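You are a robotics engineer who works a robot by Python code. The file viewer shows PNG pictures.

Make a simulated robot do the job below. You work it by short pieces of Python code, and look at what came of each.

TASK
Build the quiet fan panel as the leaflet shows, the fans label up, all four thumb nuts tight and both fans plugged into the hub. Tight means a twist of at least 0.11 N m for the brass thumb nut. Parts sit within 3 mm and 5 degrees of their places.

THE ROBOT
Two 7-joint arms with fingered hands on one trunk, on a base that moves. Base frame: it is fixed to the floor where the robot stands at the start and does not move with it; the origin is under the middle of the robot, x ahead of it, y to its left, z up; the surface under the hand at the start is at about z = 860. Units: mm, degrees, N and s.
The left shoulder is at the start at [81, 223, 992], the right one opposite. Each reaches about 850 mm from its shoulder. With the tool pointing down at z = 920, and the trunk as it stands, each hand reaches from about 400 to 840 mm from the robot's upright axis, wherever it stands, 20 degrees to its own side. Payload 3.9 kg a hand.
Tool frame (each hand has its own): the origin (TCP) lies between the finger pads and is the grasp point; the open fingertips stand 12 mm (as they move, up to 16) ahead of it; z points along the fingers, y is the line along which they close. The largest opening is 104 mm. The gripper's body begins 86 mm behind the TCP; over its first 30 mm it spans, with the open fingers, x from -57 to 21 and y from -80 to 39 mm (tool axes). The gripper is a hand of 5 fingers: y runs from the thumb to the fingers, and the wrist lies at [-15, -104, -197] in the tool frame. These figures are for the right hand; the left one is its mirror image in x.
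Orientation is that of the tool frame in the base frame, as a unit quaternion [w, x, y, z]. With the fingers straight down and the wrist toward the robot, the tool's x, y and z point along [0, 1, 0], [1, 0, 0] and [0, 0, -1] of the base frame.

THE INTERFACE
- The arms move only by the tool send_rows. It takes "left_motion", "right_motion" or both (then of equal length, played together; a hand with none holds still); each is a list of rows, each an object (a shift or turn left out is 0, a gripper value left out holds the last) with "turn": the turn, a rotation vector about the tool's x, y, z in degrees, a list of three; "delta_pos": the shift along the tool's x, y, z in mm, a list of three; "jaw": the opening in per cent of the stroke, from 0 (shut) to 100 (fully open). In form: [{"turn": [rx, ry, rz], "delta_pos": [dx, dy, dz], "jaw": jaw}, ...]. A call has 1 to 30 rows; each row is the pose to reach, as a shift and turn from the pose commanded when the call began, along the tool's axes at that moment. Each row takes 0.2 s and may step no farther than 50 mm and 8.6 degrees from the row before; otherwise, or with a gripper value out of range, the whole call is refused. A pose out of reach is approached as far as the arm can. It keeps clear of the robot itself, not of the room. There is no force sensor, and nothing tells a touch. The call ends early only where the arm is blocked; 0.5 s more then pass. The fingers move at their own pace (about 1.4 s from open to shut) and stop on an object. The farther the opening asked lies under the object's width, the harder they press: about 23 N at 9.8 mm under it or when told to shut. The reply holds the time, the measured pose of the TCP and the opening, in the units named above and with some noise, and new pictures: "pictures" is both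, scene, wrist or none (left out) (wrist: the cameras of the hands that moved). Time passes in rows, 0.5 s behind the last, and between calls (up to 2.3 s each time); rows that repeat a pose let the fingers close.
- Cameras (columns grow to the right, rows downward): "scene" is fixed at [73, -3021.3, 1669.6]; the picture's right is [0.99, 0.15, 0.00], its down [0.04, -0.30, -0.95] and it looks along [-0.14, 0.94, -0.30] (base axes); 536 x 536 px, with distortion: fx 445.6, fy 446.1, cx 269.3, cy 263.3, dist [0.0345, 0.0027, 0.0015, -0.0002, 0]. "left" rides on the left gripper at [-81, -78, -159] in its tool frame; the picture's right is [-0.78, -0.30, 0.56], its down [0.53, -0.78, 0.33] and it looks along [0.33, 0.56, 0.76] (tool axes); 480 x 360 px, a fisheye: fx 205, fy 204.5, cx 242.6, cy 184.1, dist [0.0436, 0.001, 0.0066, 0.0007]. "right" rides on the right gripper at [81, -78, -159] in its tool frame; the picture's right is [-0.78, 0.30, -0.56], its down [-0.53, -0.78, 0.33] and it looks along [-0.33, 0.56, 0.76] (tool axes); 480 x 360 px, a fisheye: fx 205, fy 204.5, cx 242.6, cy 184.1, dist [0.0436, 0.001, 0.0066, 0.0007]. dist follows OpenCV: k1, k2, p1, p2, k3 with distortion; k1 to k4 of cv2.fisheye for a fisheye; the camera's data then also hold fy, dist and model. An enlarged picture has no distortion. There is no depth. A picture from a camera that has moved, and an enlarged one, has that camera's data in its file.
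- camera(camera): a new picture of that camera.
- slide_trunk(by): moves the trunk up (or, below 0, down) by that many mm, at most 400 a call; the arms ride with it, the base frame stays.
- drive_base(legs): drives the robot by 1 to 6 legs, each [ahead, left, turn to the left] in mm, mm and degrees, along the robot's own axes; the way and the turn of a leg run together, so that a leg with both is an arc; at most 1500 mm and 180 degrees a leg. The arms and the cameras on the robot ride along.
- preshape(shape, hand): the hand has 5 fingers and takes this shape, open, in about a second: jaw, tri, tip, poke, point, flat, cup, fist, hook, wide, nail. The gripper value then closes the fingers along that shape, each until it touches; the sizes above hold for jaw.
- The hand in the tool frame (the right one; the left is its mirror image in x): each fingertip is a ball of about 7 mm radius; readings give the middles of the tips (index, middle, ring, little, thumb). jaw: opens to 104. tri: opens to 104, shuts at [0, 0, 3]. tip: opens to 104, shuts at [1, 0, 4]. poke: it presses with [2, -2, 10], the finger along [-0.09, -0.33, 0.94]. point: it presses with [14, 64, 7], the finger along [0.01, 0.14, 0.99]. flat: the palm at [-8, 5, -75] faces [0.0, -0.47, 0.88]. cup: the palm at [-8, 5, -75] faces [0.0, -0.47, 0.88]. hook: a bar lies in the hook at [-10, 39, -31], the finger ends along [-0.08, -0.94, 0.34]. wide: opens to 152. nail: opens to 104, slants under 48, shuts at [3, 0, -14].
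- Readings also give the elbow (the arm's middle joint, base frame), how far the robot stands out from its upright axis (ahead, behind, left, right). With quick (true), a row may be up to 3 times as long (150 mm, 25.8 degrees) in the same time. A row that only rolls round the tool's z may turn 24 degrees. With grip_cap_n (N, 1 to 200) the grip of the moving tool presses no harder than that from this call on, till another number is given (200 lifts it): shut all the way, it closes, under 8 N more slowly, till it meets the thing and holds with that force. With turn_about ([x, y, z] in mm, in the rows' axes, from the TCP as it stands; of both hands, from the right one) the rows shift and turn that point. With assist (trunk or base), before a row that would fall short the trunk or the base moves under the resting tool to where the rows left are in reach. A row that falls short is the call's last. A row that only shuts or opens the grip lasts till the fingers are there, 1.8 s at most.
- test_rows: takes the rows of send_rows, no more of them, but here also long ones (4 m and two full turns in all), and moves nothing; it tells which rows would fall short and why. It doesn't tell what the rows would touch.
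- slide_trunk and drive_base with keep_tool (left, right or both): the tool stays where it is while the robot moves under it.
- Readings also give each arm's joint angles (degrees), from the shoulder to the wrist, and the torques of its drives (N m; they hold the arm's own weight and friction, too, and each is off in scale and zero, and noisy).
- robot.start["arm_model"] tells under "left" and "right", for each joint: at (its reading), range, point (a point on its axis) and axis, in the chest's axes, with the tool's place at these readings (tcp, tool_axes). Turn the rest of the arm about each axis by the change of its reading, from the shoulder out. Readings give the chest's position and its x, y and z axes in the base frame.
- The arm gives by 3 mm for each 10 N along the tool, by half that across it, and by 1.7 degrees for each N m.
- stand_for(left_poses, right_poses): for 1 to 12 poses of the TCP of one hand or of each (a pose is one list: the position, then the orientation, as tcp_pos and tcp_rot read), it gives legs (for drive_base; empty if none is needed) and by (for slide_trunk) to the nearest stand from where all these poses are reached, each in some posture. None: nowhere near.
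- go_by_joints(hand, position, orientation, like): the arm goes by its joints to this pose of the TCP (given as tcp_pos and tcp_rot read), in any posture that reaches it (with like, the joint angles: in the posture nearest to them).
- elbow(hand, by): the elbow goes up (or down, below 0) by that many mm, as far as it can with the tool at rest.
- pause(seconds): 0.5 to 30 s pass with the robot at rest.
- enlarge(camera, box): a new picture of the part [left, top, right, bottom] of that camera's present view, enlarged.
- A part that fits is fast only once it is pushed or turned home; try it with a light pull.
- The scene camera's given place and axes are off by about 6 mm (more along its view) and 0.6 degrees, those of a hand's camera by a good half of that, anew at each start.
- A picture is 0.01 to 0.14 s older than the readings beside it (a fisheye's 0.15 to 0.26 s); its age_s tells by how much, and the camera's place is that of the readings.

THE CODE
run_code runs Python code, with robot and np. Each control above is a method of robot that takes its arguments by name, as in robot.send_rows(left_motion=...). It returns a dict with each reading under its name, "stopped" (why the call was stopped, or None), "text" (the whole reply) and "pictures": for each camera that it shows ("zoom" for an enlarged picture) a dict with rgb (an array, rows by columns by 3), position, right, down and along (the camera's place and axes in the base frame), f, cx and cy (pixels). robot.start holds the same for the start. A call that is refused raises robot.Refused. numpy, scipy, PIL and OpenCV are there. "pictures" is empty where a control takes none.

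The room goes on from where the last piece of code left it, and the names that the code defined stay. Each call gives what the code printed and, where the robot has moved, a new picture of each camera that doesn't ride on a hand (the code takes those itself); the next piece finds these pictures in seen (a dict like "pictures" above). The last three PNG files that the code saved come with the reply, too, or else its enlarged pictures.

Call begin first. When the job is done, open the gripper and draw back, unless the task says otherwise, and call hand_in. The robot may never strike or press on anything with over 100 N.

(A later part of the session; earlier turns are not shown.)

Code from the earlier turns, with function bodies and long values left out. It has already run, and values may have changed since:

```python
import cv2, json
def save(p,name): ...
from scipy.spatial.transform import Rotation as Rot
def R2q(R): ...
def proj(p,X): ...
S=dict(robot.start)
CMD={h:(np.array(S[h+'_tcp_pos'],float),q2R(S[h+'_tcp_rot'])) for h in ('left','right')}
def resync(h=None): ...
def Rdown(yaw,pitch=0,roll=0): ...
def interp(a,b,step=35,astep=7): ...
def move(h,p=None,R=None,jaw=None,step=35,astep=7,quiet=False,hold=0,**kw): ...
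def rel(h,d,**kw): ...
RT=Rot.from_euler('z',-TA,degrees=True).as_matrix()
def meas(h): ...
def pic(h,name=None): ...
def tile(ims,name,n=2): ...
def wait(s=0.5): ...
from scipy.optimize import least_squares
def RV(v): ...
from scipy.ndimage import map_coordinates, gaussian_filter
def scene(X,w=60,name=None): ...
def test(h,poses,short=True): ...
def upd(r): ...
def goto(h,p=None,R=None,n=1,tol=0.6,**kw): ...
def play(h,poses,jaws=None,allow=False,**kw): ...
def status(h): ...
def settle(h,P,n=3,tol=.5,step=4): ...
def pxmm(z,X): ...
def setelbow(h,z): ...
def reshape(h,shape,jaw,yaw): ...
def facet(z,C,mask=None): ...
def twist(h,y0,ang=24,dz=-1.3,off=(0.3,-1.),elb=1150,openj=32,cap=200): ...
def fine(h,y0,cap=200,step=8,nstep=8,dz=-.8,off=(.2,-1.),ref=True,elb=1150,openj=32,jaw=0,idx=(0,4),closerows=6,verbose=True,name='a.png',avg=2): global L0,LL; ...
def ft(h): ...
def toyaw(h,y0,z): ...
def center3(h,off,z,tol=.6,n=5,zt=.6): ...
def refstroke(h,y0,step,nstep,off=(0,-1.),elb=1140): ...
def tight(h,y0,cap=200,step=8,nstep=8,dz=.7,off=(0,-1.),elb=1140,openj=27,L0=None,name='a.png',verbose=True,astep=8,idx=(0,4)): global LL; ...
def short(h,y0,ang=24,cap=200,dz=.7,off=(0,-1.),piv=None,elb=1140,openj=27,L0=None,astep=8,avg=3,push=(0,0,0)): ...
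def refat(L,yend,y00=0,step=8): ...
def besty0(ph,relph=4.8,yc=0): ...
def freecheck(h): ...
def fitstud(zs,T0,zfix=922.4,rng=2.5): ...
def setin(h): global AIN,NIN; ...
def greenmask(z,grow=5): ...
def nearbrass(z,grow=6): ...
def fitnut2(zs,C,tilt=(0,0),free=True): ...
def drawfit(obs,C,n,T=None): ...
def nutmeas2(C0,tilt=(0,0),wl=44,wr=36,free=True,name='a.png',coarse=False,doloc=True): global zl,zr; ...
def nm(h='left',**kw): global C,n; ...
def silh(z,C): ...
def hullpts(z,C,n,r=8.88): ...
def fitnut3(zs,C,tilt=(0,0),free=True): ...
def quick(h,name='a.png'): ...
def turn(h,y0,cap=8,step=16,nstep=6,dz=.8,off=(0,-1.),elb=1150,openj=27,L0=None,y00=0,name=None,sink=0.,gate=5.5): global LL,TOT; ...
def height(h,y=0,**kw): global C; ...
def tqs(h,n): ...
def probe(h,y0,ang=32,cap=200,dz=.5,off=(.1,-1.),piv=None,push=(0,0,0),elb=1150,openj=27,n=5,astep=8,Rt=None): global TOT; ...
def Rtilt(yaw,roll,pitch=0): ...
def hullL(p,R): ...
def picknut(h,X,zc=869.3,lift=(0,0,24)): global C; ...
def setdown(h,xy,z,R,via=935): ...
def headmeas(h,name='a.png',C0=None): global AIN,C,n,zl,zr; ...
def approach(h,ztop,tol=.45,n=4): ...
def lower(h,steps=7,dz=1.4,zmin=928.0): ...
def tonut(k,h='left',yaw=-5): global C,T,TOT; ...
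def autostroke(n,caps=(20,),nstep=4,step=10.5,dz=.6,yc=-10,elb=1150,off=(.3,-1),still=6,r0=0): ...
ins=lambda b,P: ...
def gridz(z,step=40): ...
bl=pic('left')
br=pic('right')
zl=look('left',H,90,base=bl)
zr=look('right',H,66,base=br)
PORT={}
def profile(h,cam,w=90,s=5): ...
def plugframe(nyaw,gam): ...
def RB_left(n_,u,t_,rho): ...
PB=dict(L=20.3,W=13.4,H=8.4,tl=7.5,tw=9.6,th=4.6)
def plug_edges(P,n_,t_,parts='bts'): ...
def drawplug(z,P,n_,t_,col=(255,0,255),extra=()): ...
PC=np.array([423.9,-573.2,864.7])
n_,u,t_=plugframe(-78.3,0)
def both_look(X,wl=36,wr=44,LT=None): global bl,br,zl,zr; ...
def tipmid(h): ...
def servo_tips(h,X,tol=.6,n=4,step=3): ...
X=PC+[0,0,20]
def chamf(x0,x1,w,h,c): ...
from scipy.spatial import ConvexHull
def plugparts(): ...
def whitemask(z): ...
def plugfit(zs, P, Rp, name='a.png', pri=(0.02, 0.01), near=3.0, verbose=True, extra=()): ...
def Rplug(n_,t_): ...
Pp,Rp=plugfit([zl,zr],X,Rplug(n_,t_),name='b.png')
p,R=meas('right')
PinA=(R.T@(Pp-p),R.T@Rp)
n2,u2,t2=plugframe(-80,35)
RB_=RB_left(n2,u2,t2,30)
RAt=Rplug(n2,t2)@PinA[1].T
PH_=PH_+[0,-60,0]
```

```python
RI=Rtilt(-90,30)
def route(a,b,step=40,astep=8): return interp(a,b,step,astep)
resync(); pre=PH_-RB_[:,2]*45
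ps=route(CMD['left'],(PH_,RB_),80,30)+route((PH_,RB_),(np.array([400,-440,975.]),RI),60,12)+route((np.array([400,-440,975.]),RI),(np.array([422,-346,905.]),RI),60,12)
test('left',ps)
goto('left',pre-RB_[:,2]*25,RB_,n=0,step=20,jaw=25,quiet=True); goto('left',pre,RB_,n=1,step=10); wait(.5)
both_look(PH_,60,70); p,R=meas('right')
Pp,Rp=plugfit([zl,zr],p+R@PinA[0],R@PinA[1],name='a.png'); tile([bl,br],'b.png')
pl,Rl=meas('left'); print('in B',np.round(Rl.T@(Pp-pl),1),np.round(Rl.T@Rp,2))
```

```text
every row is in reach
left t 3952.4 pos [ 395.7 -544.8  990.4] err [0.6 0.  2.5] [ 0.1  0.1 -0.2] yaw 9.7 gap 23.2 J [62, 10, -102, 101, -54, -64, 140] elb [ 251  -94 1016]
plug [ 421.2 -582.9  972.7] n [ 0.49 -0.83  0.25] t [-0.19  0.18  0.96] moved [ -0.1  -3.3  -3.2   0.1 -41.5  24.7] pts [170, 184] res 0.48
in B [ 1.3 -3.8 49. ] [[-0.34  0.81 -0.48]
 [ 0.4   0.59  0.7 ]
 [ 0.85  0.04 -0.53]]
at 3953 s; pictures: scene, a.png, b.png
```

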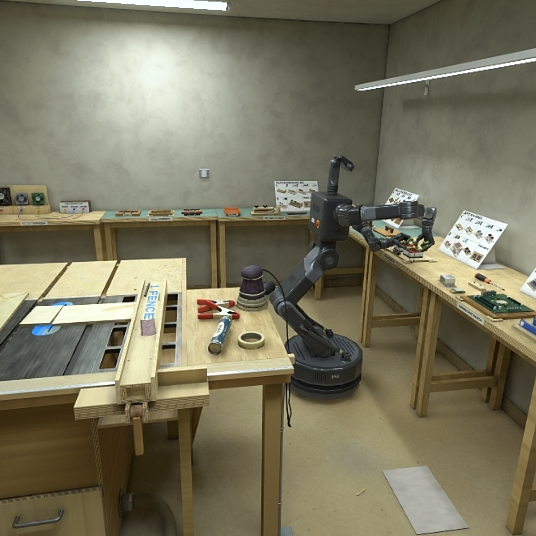

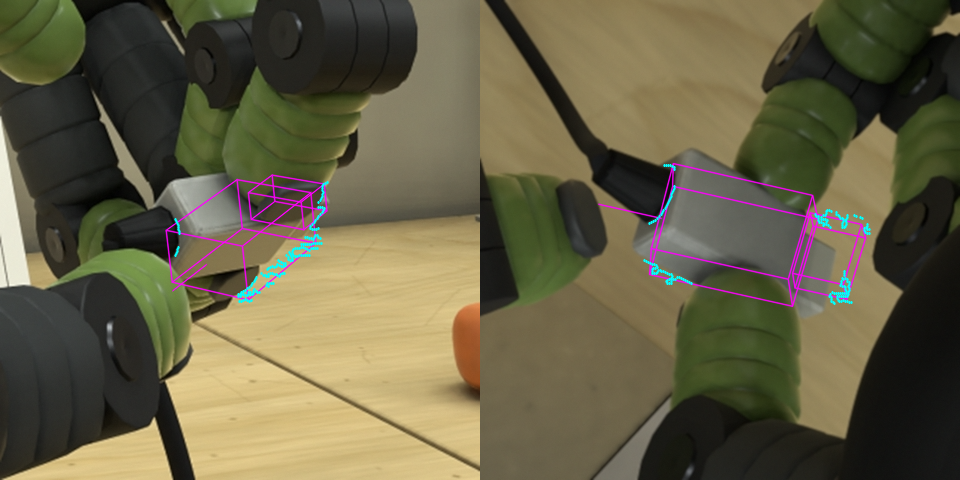

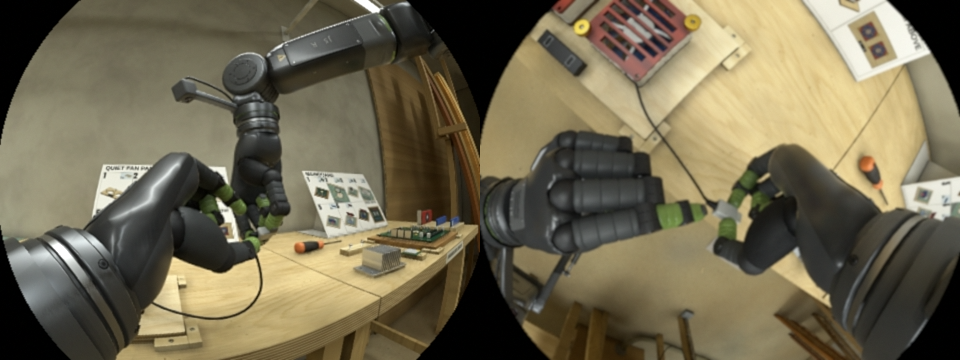

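```python
p,R=meas('right'); Pp,Rp=p+R@PinA[0],R@PinA[1]
both_look(Pp,44,50)
def big(im,k=1.6): return cv2.resize(np.asarray(im),None,fx=k,fy=k,interpolation=cv2.INTER_CUBIC)
def ticks(im,k=1.6,step=50):
    im=big(im,k)
    for v in range(0,480,step):
        for u_ in range(0,480,step): cv2.drawMarker(im,(int(u_*k),int(v*k)),(0,255,255),cv2.MARKER_CROSS,5,1)
        cv2.putText(im,str(v),(int(v*k)+2,14),0,.42,(255,60,60),1); cv2.putText(im,str(v),(4,int(v*k)+4),0,.42,(255,60,60),1)
    return im
tile([ticks(drawplug(z,Pp,Rp[:,0],Rp[:,2])) for z in (zl,zr)],'a.png')
```

```text
at 3953 s; pictures: a.png
```

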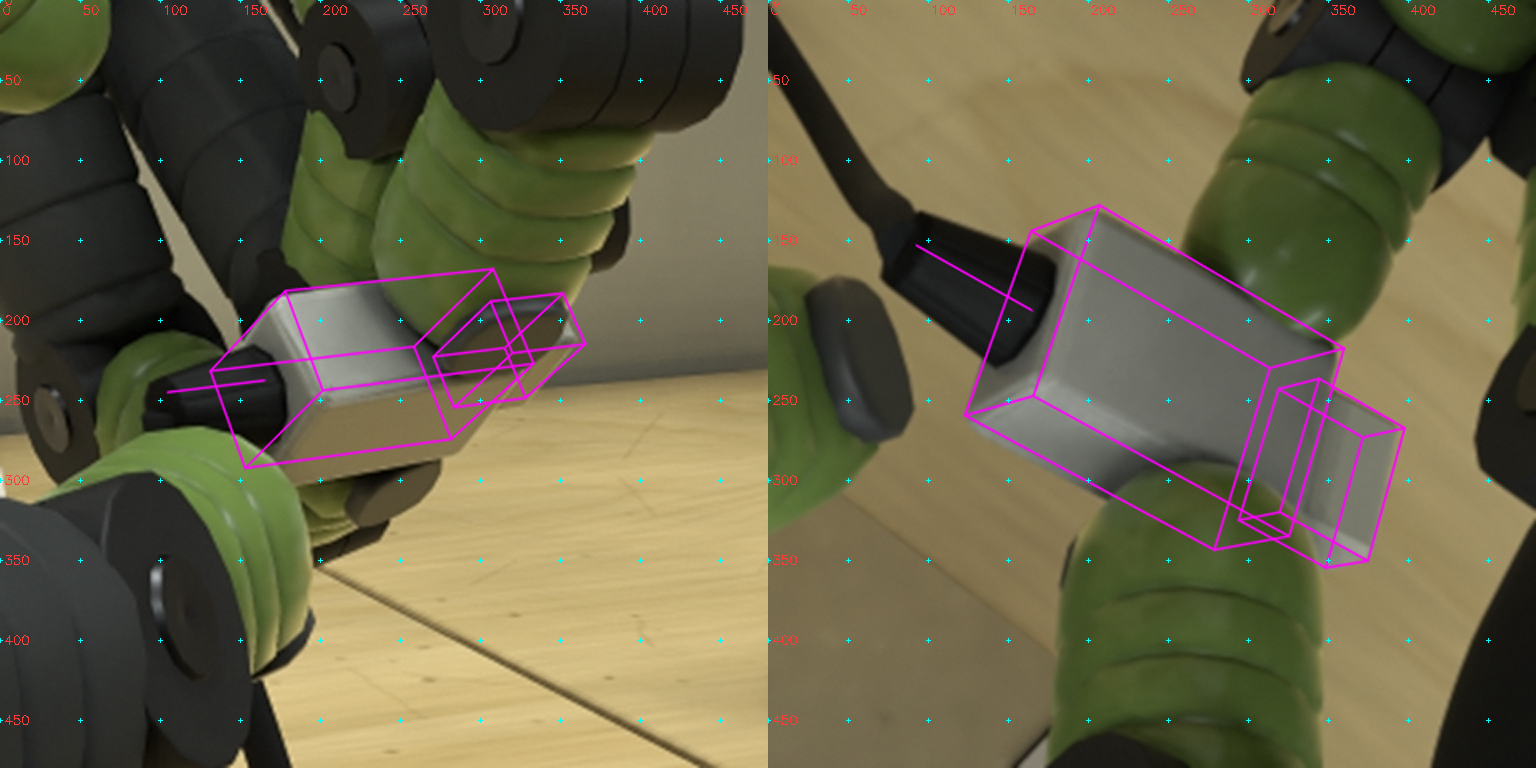

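```python
corr=np.array(zl['down'])*1.0
def targetB(rho=30,back=5.2):
    p,R=meas('right'); Pp,Rp=p+R@PinA[0]+corr,R@PinA[1]; RB=RB_left(Rp[:,0],Rp[:,1],Rp[:,2],rho); return Pp-back*Rp[:,0]-RB@[0,-1,2.5],RB,Pp,Rp
pB,RB_,Pp,Rp=targetB(); print(pB,Rot.from_matrix(RB_@meas('left')[1].T).as_rotvec(degrees=True))
goto('left',pB-RB_[:,2]*16,RB_,n=0,step=8); 
goto('left',pB,RB_,n=0,step=4); settle('left',pB); wait(.5)
pB2,_,Pp,Rp=targetB(); both_look(Pp,56,64)
pl,Rl=meas('left'); print('in B',np.round(Rl.T@(Pp-pl),1),ft('left').tolist(),ft('right').tolist())
tile([ticks(drawplug(z,Pp,Rp[:,0],Rp[:,2]),1.3) for z in (zl,zr)],'a.png'); tile([scene(Pp,20)],'b.png',1)
```

```text
[ 419.60726047 -572.38944297  976.38723322] [-0.17610653 -0.22310302  0.01708866]
left t 3953.9 pos [ 410.1 -560.5  978.1] err [-0.7 -0.7 -2.8] [ 0.2  0.2 -0. ] yaw 9.7 gap 23.2 J [62, 7, -102, 95, -55, -62, 143] elb [ 246 -111 1014]
left t 3955.2 pos [ 417.3 -570.7  976. ] err [-2.3  1.7 -0.4] [-0.4 -0.2 -0.2] yaw 10.5 gap 23.2 J [62, 5, -102, 91, -56, -62, 145] elb [ 252 -125 1014]
left t 3957.5 pos [ 420.8 -574.1  976.3] err [ 1.3  0.2 -0.3] [-0.3 -0.1  0. ] yaw 10.6 gap 23.2 J [62, 4, -102, 90, -56, -61, 145] elb [ 250 -125 1018]
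in B [-2.3 -1.6  5. ] [[0.2, 19.7, 4.2], [0.6, -20.5, 3.2]] [[2.8, 11.6, -14.5], [3.1, -14.6, -15.3]]
at 3958 s; pictures: scene, a.png, b.png
```

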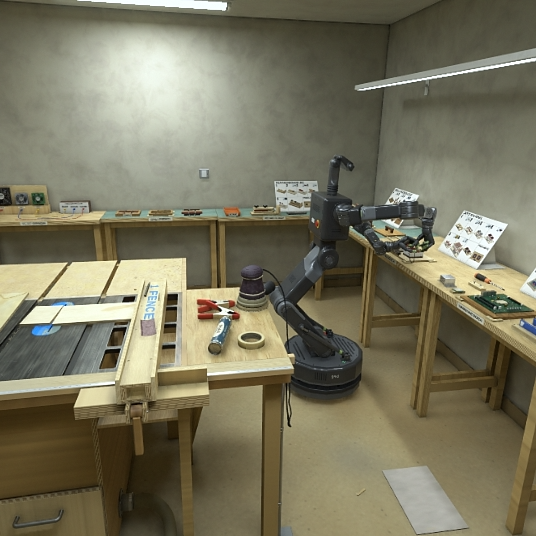

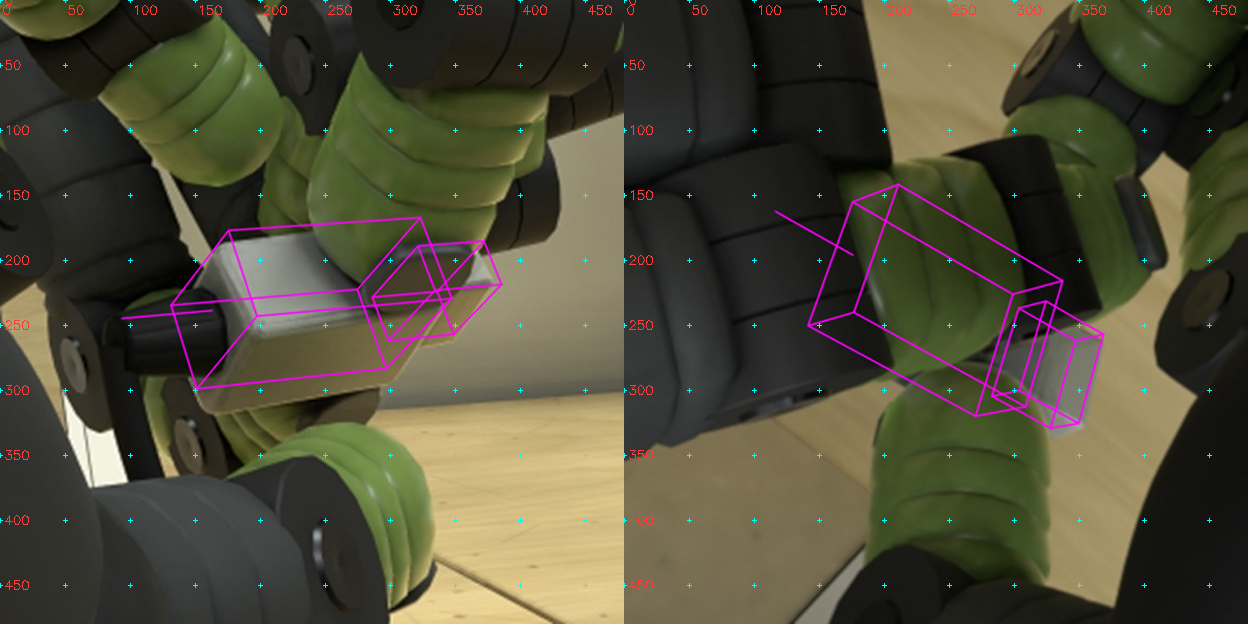

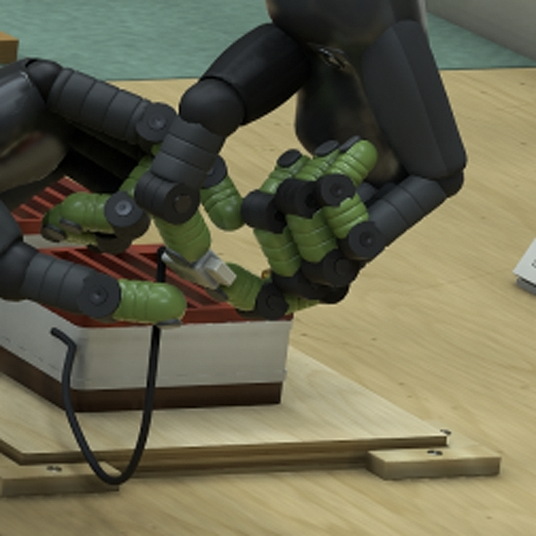

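```python
Rl=meas('left')[1]; rel('left',Rl@np.array([.6,-1.3,-1.1]),hold=2,quiet=True)
play('left',[CMD['left']]*4,[0]*4,grip_cap_n=5); print(ft('left').tolist(),S['left_finger_gap'],ft('right').tolist())
play('left',[CMD['left']]*2,[0]*2,grip_cap_n=10); print(ft('left').tolist(),S['left_finger_gap'],ft('right').tolist()); wait(.5)
_,_,Pp,Rp=targetB(); both_look(Pp,56,64)
tile([ticks(drawplug(zl,Pp,Rp[:,0],Rp[:,2]),1.1),scene(Pp,20)],'a.png')
```

```text
[[-1.4, 8.5, 4.2], [0.0, -12.3, 3.0]] 2.4 [[2.8, 11.6, -14.5], [3.1, -14.6, -15.3]]
[[-1.8, 8.2, 5.4], [-0.3, -11.0, 4.3]] 0.8 [[2.8, 11.6, -14.5], [3.1, -14.6, -15.3]]
at 3962 s; pictures: scene, a.png
```

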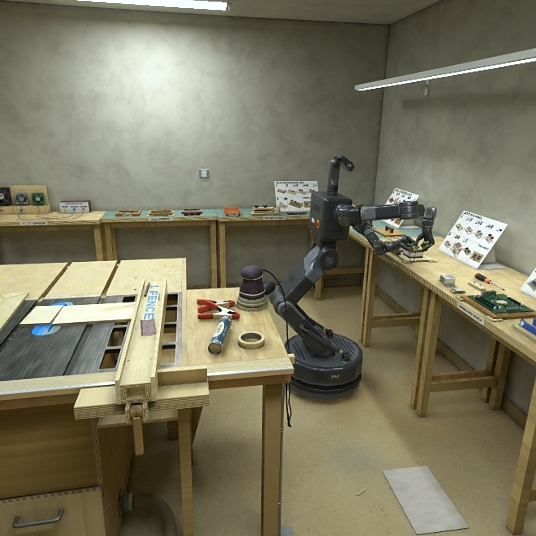

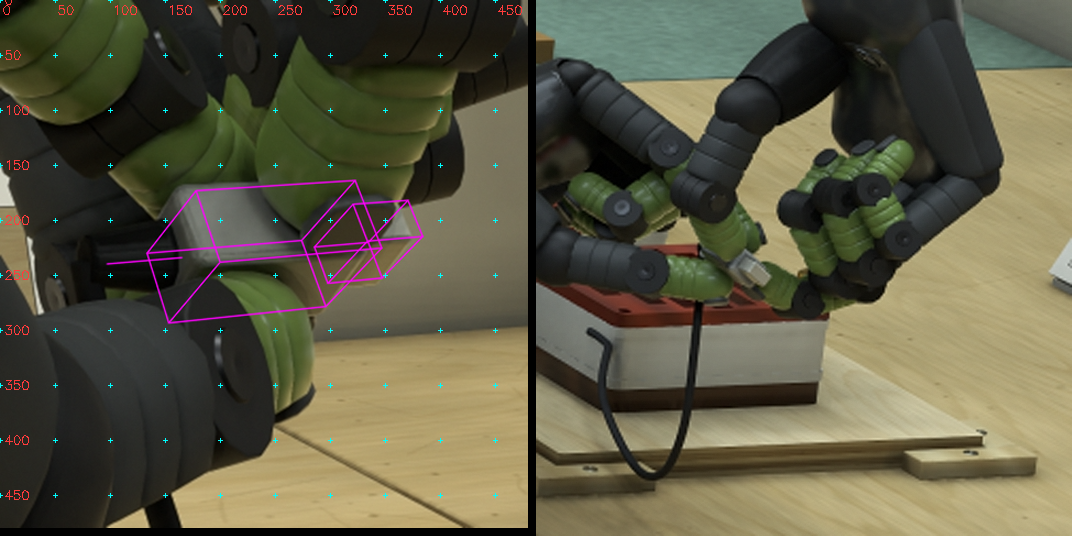

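```python
play('right',[CMD['right']],[30]); print(ft('left').tolist(),ft('right').tolist())
rel('right',Rp[:,0]*35,step=6,quiet=True); rel('right',Rp[:,0]*20+Rp[:,2]*20,step=10); wait(.5)
pl,Rl=meas('left'); print(ft('left').tolist()); both_look(Pp,50,56)
tile([ticks(drawplug(z,Pp,Rp[:,0],Rp[:,2]),1.3) for z in (zl,zr)],'a.png'); tile([scene(Pp,20)],'b.png',1)
```

```text
[[-1.8, 8.2, 5.4], [0.2, -10.9, 2.6]] [[2.1, 23.8, -14.2], [1.8, -24.2, -15.0]]
right t 3966.7 pos [ 435.9 -639.5  982.4] err [0.9 0.4 0.7] [ 0.2 -0.  -0.1] yaw 5.2 gap 31.3 J [107, 43, -112, 80, -78, 85, -152] elb [ 224 -792 1244]
[[-1.8, 8.2, 5.4], [-2.7, -10.7, 3.9]]
at 3967 s; pictures: scene, a.png, b.png
```

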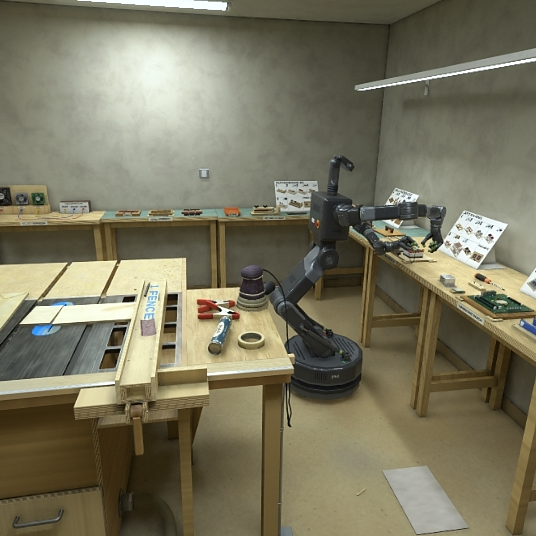

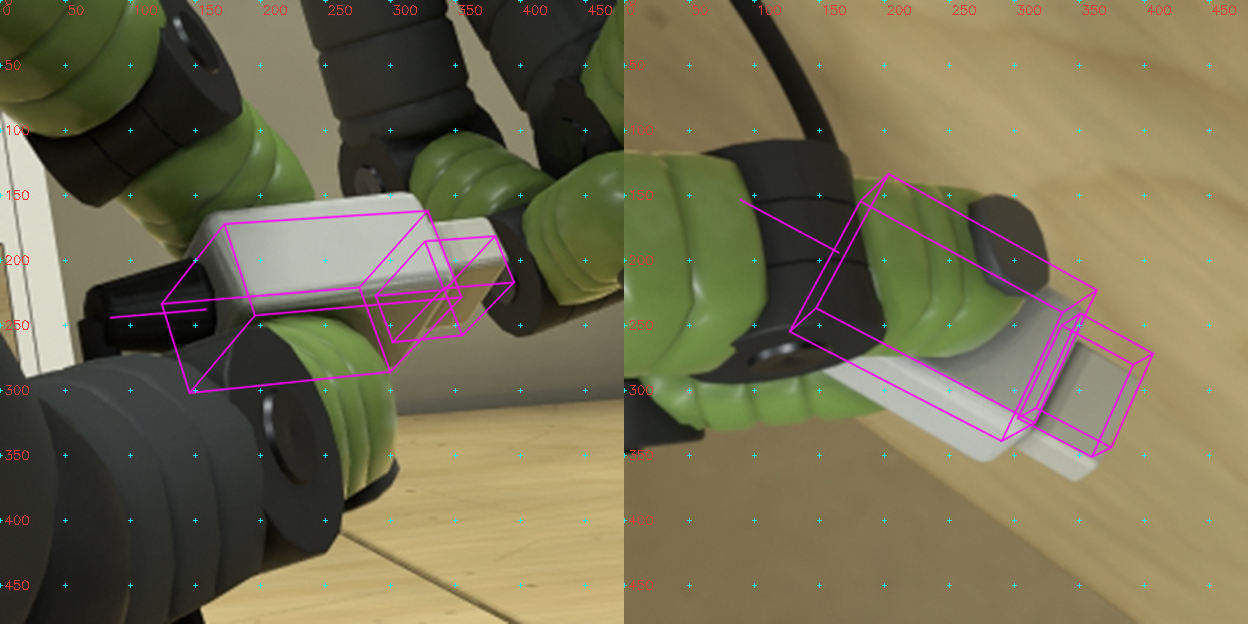

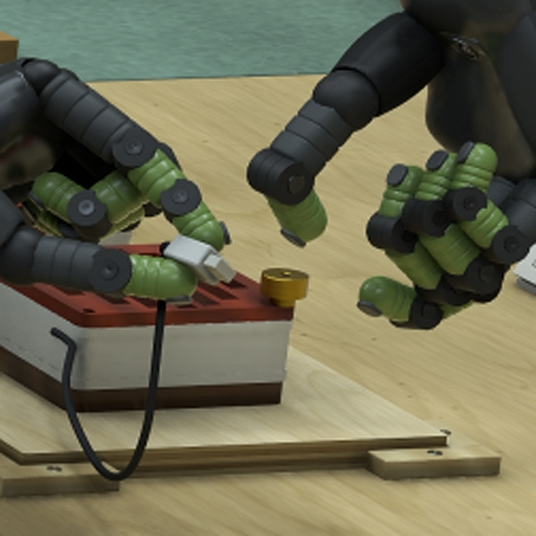

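```python
resync(); goto('right',[530,-680,1020],Rdown(0,0),n=0,step=20,quiet=True)
PinB=(np.array([-3.2,-1.2,6.3]),np.array([[-.5,.866,0],[0,0,1],[.866,.5,0]]))
a=CMD['left']; b=(np.array([405,-440,985.]),RI); ps=interp(a,b,12,4); ims=[]
k=len(ps)//2
play('left',ps[:k]); status('left'); ims.append(scene(meas('left')[0]-[0,-20,30],45))
play('left',ps[k:]); status('left'); ims.append(scene(meas('left')[0]-[0,0,30],45))
move('left',[418,-360,960],RI,step=10,hold=2); wait(.5); ims.append(scene(meas('left')[0]-[0,0,30],45)); print(ft('left').tolist())
tile(ims,'a.png',3); save(pic('left'),'b.png')
```

```text
left t 3971.9 pos [ 411.4 -507.8  981.3] err [-1.2  0.5  0.4] [0.1 0.2 0.1] yaw -61.5 gap 2.1 J [94, 16, -117, 108, -26, -37, 115] elb [ 285  -52 1191]
left t 3974.9 pos [ 404.5 -440.4  984.7] err [-0.5 -0.4 -0.3] [-0.   0.2 -0. ] yaw -90.0 gap 2.2 J [134, -1, -140, 108, 4, -8, 93] elb [ 223 -152 1385]
left t 3977.3 pos [ 417.1 -361.2  961. ] err [-0.9 -1.2  1. ] [-0.   0.2 -0. ] yaw -90.0 gap 2.2 J [129, 12, -144, 112, -2, -8, 86] elb [ 233  -69 1363]
[[-1.5, 8.1, 3.5], [0.2, -12.9, 2.8]]
at 3978 s; pictures: scene, a.png, b.png
```

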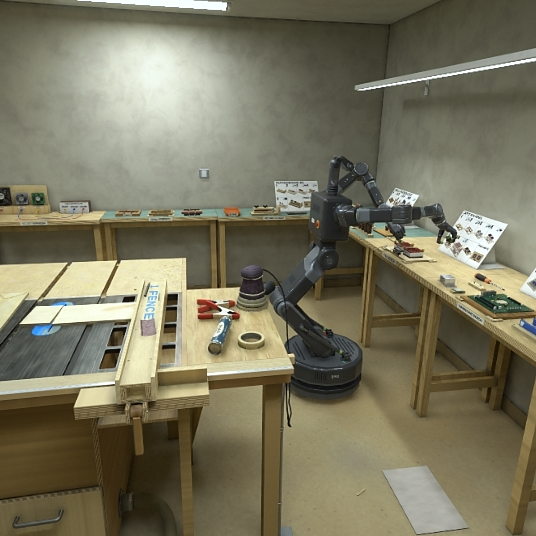

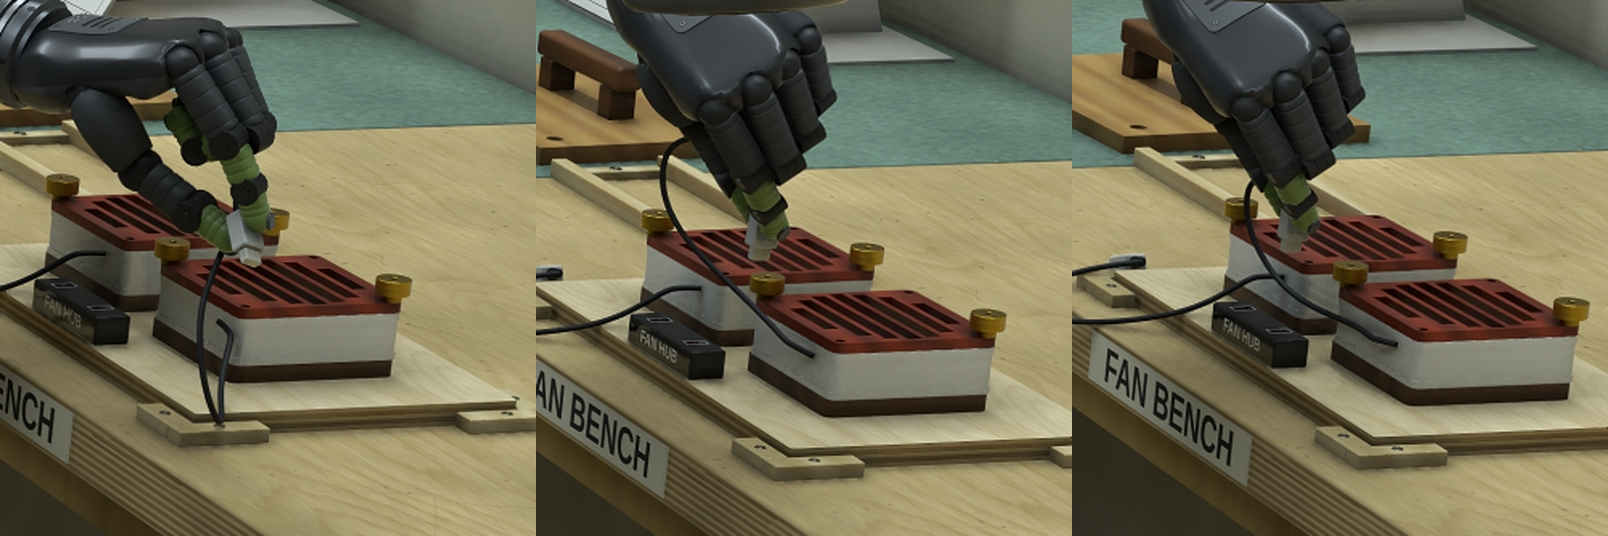

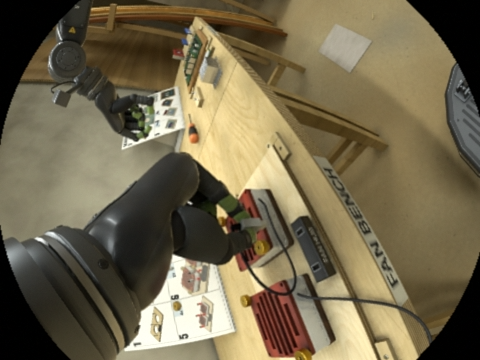

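```python
upd(robot.elbow(hand='left',by=-150.)); resync('left'); status('left')
move('left',[420,-348,945],RI,step=6,hold=2)
goto('right',[480,-590,1000],Rdown(15,-10),n=0,step=20,quiet=True); upd(robot.preshape(shape='tip',hand='right')); resync('right')
goto('right',[470,-590,925],Rtilt(15,-20,-10),n=0,step=15,jaw=25); wait(.5)
X=np.array([421,-346,912.]); both_look(X,110,80); tile([zl,zr,scene(X,20),bl,br],'a.png',3)
```

```text
left t 3980.1 pos [ 417.1 -360.9  961.5] err [0. 0. 0.] [0. 0. 0.] yaw -90.0 gap 2.2 J [101, 32, -108, 112, 63, -33, -4] elb [ 248   27 1220]
left t 3981.3 pos [ 421.1 -346.7  944.8] err [ 1.1  1.3 -0.2] [ 0.  -0.2  0.1] yaw -89.9 gap 2.2 J [99, 34, -109, 112, 61, -31, -5] elb [ 244   37 1211]
right t 3986.2 pos [ 472.2 -592.3  924. ] err [ 2.2 -2.3 -1. ] [0.4 0.3 0. ] yaw 14.9 gap 27.0 J [99, 52, -116, 118, -149, 64, -110] elb [ 198 -829 1200]
at 3987 s; pictures: scene, a.png
```

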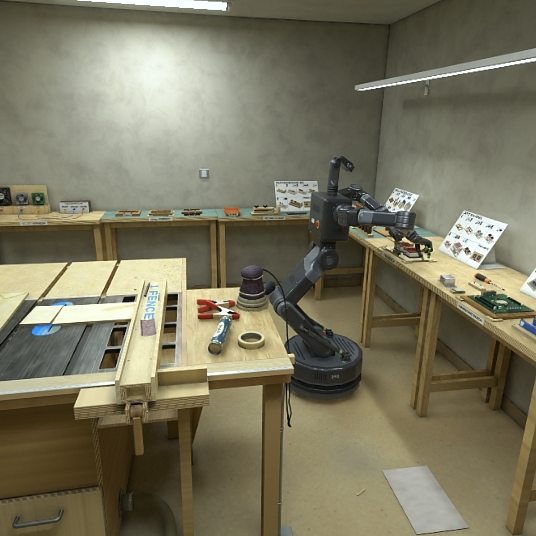

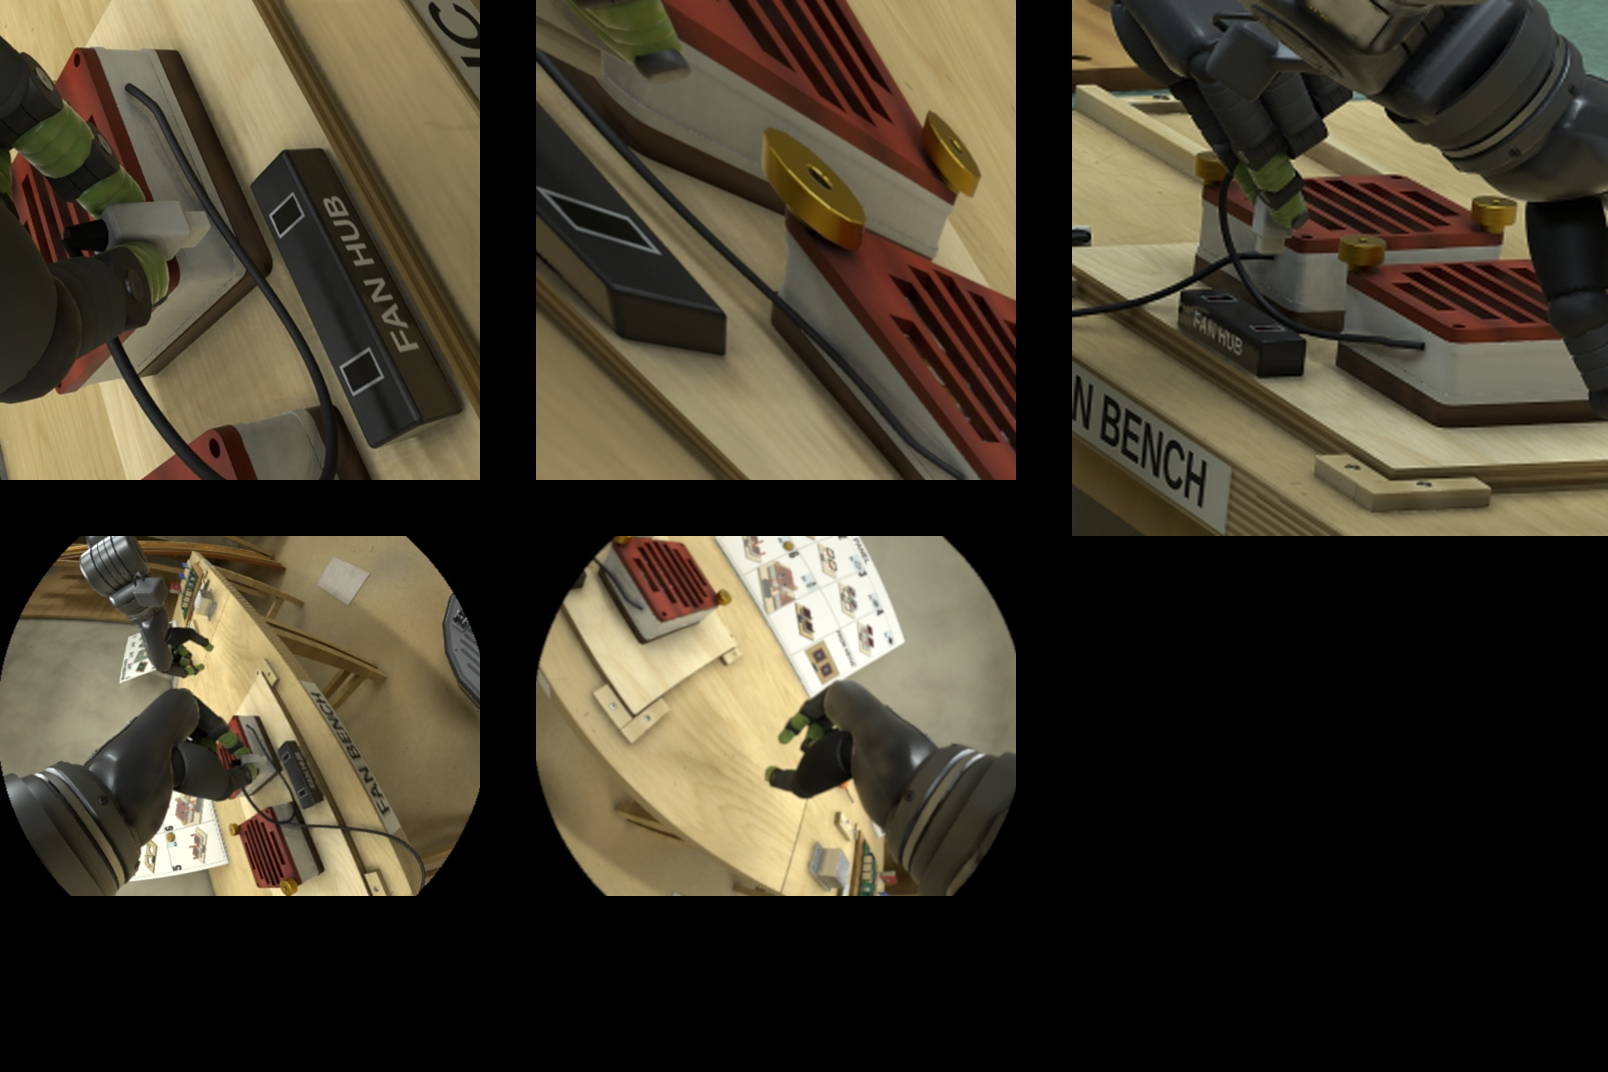

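```python
def camfor(h,p,R,b):
    pt,Rt=b['tcp']; D=R@Rt.T; c=dict(b); c['position']=p+D@(b['position']-pt)
    for k in ('right','down','along'): c[k]=D@np.array(b[k])
    return c
X=np.array([422,-346,897.]); out=[]
for yaw in (15,25,35):
  for roll in (-30,-20,-10,0):
    for pitch in (-10,-20,-30,-40):
      for x in (470,500,530):
        for y in (-520,-550,-580):
          for zz in (925,945):
            p=np.array([x,y,zz*1.]); R=Rtilt(yaw,roll,pitch); c=camfor('right',p,R,br); u_,v=proj(c,X); d=c['position']-X
            el=np.degrees(np.arctan2(d[2],np.hypot(d[0],d[1])))
            if 75<u_<190 and 55<v<260 and d[1]<-110: out.append((round(el),yaw,roll,pitch,x,y,zz,round(u_),round(v),np.round(c['position']).tolist()))
out.sort(); print(*out[:14],sep='\n')
```

```text
(14, 35, -30, -40, 470, -520, 925, 107, 68, [278.0, -468.0, 945.0])
(15, 35, -20, -40, 470, -580, 925, 84, 57, [276.0, -553.0, 964.0])
(16, 35, -20, -40, 470, -550, 925, 93, 73, [276.0, -523.0, 964.0])
(17, 35, -10, -40, 470, -580, 925, 86, 85, [278.0, -579.0, 981.0])
(18, 35, -30, -40, 470, -550, 945, 80, 59, [278.0, -498.0, 965.0])
(18, 35, -20, -40, 470, -520, 925, 103, 92, [276.0, -493.0, 964.0])
(18, 35, 0, -40, 470, -580, 925, 93, 110, [284.0, -608.0, 994.0])
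(19, 35, -10, -40, 470, -550, 925, 94, 98, [278.0, -549.0, 981.0])
(20, 35, -30, -40, 470, -520, 945, 90, 83, [278.0, -468.0, 965.0])
(20, 35, -20, -40, 500, -520, 925, 80, 81, [306.0, -493.0, 964.0])
(20, 35, -10, -40, 470, -520, 925, 104, 114, [278.0, -519.0, 981.0])
(20, 35, 0, -40, 470, -550, 925, 100, 121, [284.0, -578.0, 994.0])
(21, 25, -20, -40, 470, -520, 925, 84, 90, [283.0, -459.0, 964.0])
(21, 35, -30, -30, 470, -520, 925, 119, 60, [282.0, -464.0, 967.0])
at 3987 s; pictures: none, as the robot has not moved
```

```python
Ro=Rtilt(25,-10,-35); po=np.array([485,-535,945.])
r=test('right',route(CMD['right'],(po,Ro),40,8))
goto('right',po,Ro,n=0,step=15); wait(.5)
LTH=[[420,-430,870],[440,-480,868],[480,-500,862],[400,-400,862],[400,-290,862]]
X=np.array([421,-346,912.]); both_look(X,80,76,LTH)
pl,Rl=meas('left'); Pp,Rp=pl+Rl@PinB[0],Rl@PinB[1]; print(Pp,Rp)
def portedges(P,a=12.5/2,b=7.6/2):
    c=[P+[sx*a,sy*b,0] for sx,sy in ((1,1),(1,-1),(-1,-1),(-1,1))]; return [(c[i],c[(i+1)%4]) for i in range(4)]
tile([ticks(drawplug(z,Pp,Rp[:,0],Rp[:,2],extra=portedges(PORT['R']))) for z in (zl,zr)],'a.png')
```

```text
right hand would fall short: row 2, 3, 4 (row 2: joint 5 at its end (1 is at the shoulder); short by 7.0 mm and 3.0 degrees; another posture of the arm reaches the last pose; with assist the robot looks for a place from which the rows are in reach)
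MSG: right hand out of reach, approached as far as the arm can: row 3 (row 3: joint 5 at its end (1 is at the shoulder); short by 11.0 mm and 6.0 degrees)
STOPPED short
right t 3987.8 pos [ 476.4 -568.1  932.9] err [0. 0. 0.] [0. 0. 0.] yaw 19.6 gap 26.3 J [84, 57, -101, 121, -164, 58, -110] elb [ 171 -849 1152]
Traceback (most recent call last):
  File "code228", line 3, in <module>
    goto('right',po,Ro,n=0,step=15); wait(.5)
    ~~~~^^^^^^^^^^^^^^^^^^^^^^^^^^^
  File "code25", line 6, in goto
    r=move(h,p,R,quiet=True,**kw)
  File "code5", line 49, in move
    r=play(h,ps,[jaw]*len(ps),**kw)
  File "code39", line 6, in play
    if r['stopped'] and not allow: status(h); raise Halt(r['stopped'])
                                              ^^^^^^^^^^^^^^^^^^^^^^^^
Halt: short
at 3988 s; pictures: scene
```

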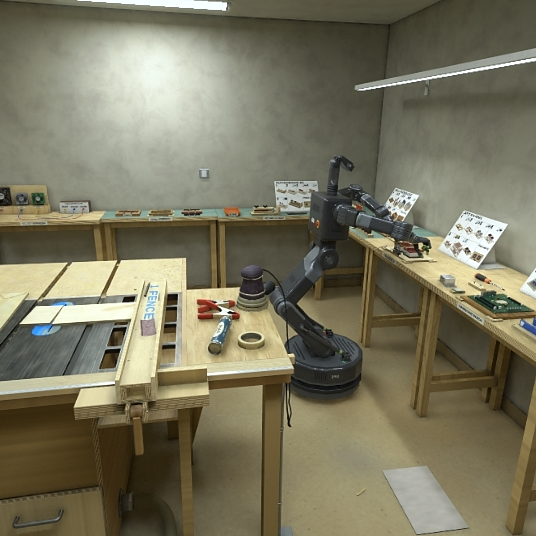

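```python
resync('right'); goto('right',[470,-640,1000],Rdown(5,-5),n=0,step=25,quiet=True); goto('right',[440,-700,1100],Rdown(0,0),n=0,step=25)
def gbj(h,p,R,like):
    r=upd(robot.go_by_joints(hand=h,position=[float(v) for v in RT.T@np.array(p,float)],orientation=[float(v) for v in R2q(RT.T@R)],like=[float(v) for v in like])); resync(h); status(h); return r
q=np.array(S['right_joint angles']); like=q.copy(); like[4]+=180; like[5]*=-1; like[6]+=180; print(like)
gbj('right',[440,-700,1100],Rdown(0,0),like)
r=test('right',route(CMD['right'],(po,Ro),40,8)); print(ft('left').tolist())
```

```text
right t 3990.6 pos [ 440.9 -702.  1101.1] err [ 0.9 -2.   1.1] [ 0.2 -0.3 -0.2] yaw -0.2 gap 26.3 J [108, 71, -88, 108, -102, 76, -140] elb [  97 -887 1217]
[108.8  71.8 -88.2 108.9  77.5 -76.   39.8]
right t 3996.6 pos [ 439.  -699.  1100.9] err [0. 0. 0.] [0. 0. 0.] yaw 0.1 gap 26.3 J [95, 71, -75, 109, 74, -78, 39] elb [ 104 -886 1209]
every row is in reach
[[-1.5, 8.1, 3.5], [0.2, -12.9, 2.8]]
at 3997 s; pictures: scene
```

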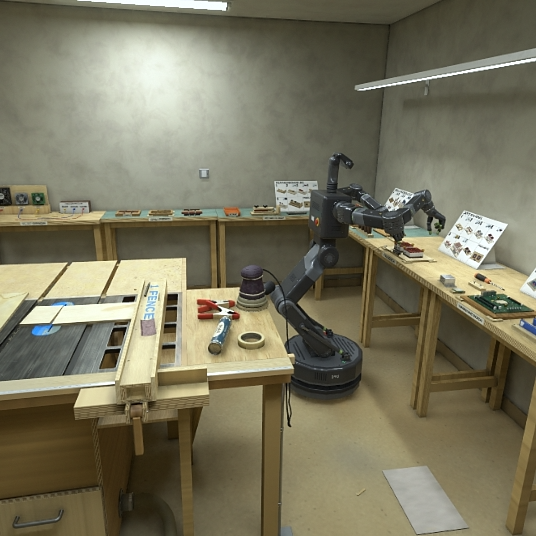

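```python
goto('right',po+[0,-20,50],Ro,n=0,step=25); goto('right',po,Ro,n=0,step=15); wait(.5)
LTH=[[420,-430,870],[440,-480,868],[480,-500,862],[400,-400,862],[400,-290,862]]
X=np.array([421,-346,912.]); both_look(X,80,76,LTH)
pl,Rl=meas('left'); Pp,Rp=pl+Rl@PinB[0],Rl@PinB[1]; print(Pp,Rp)
def portedges(P,a=12.5/2,b=7.6/2):
    c=[P+[sx*a,sy*b,0] for sx,sy in ((1,1),(1,-1),(-1,-1),(-1,1))]; return [(c[i],c[(i+1)%4]) for i in range(4)]
tile([ticks(drawplug(z,Pp,Rp[:,0],Rp[:,2],extra=portedges(PORT['R']))) for z in (zl,zr)],'a.png')
```

```text
right t 3998.8 pos [ 487.8 -552.9  994.4] err [ 2.8  2.1 -0.6] [ 0.2 -0.1  0.2] yaw 25.1 gap 26.3 J [65, 63, -80, 122, 3, -43, 70] elb [ 127 -871 1128]
right t 4000.3 pos [ 483.4 -536.7  946.1] err [-1.6 -1.7  1.1] [ 0.2 -0.1  0. ] yaw 24.9 gap 26.3 J [60, 60, -82, 119, -7, -44, 76] elb [ 134 -853 1102]
loc left inl table 33 panel 14 of 50 shift [-0.7  0.3 -0.7] tcp-reading [-1.  -0.  -0.7] panel shift [0.57 0.49 0.12]
loc right inl table 0 panel 3 of 20 shift [-0.2  0.1 -0.4] tcp-reading [ 0.1  0.2 -0.7] panel shift [0.3  0.72 0.05]
[ 421.29557429 -345.19855344  937.54521105] [[ 0.00269437  0.99997262  0.00186981]
 [ 0.00010494  0.00186949 -0.99999825]
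 [-0.99997436  0.00269456 -0.00009991]]
at 4001 s; pictures: scene, a.png
```

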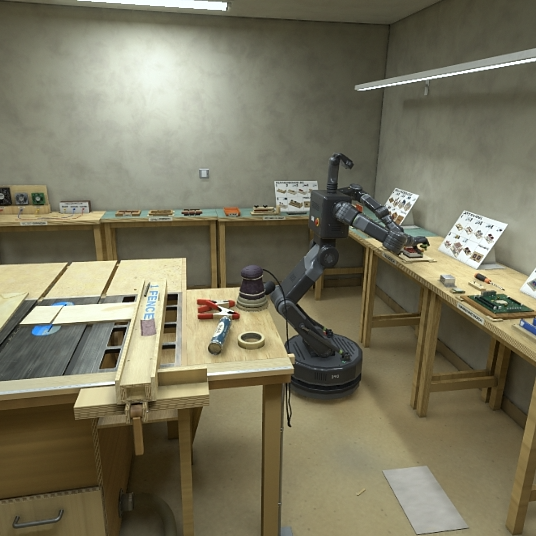

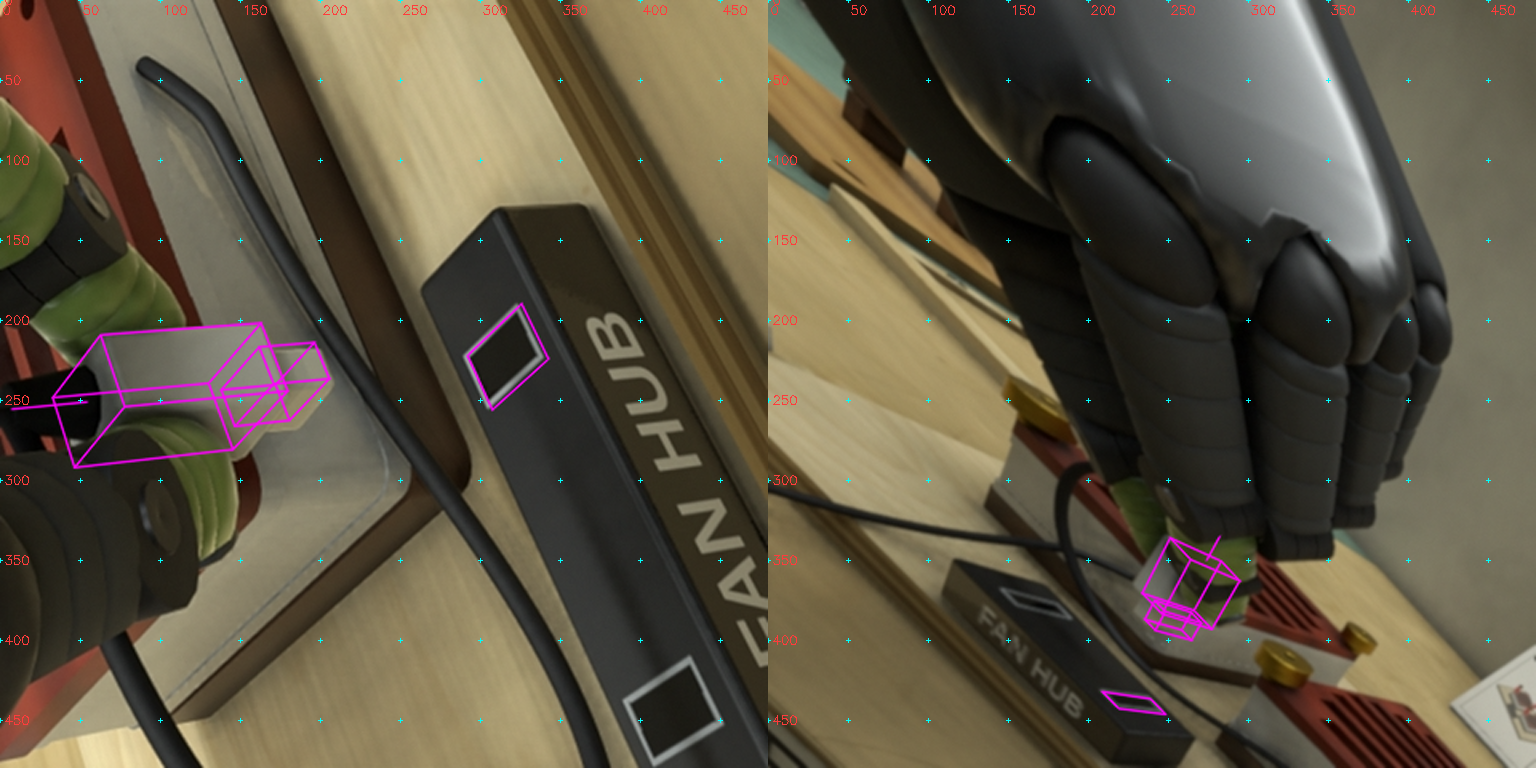

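```python
rel('left',[1,0,-24],step=5,hold=2); wait(.5)
def plugview(port,k=1.6,wl=44,wr=40,dz=12):
    global Pp,Rp
    X=PORT[port]+[0,0,dz]; both_look(X,wl,wr); pl,Rl=meas(HB); Pp,Rp=pl+Rl@PinB[0],Rl@PinB[1]
    tile([ticks(drawplug(z,Pp,Rp[:,0],Rp[:,2],extra=portedges(PORT[port])),k) for z in (zl,zr)],'a.png'); tile([ticks(z['rgb'].astype(np.uint8),k) for z in (zl,zr)],'b.png')
    print('model tongue tip',np.round(Pp+Rp[:,0]*(PB['L']/2+PB['tl'])-PORT[port],1),ft(HB).tolist())
HB='left'; plugview('R')
```

```text
left t 4002.2 pos [ 422.9 -348.   921.1] err [1.9 0.  0.1] [ 0.  -0.2  0.1] yaw -89.9 gap 2.2 J [93, 33, -109, 109, 56, -30, -5] elb [ 247   32 1195]
model tongue tip [ 1.1 -0.6  8.2] [[-1.5, 8.1, 3.5], [0.2, -12.9, 2.8]]
at 4003 s; pictures: scene, a.png, b.png
```

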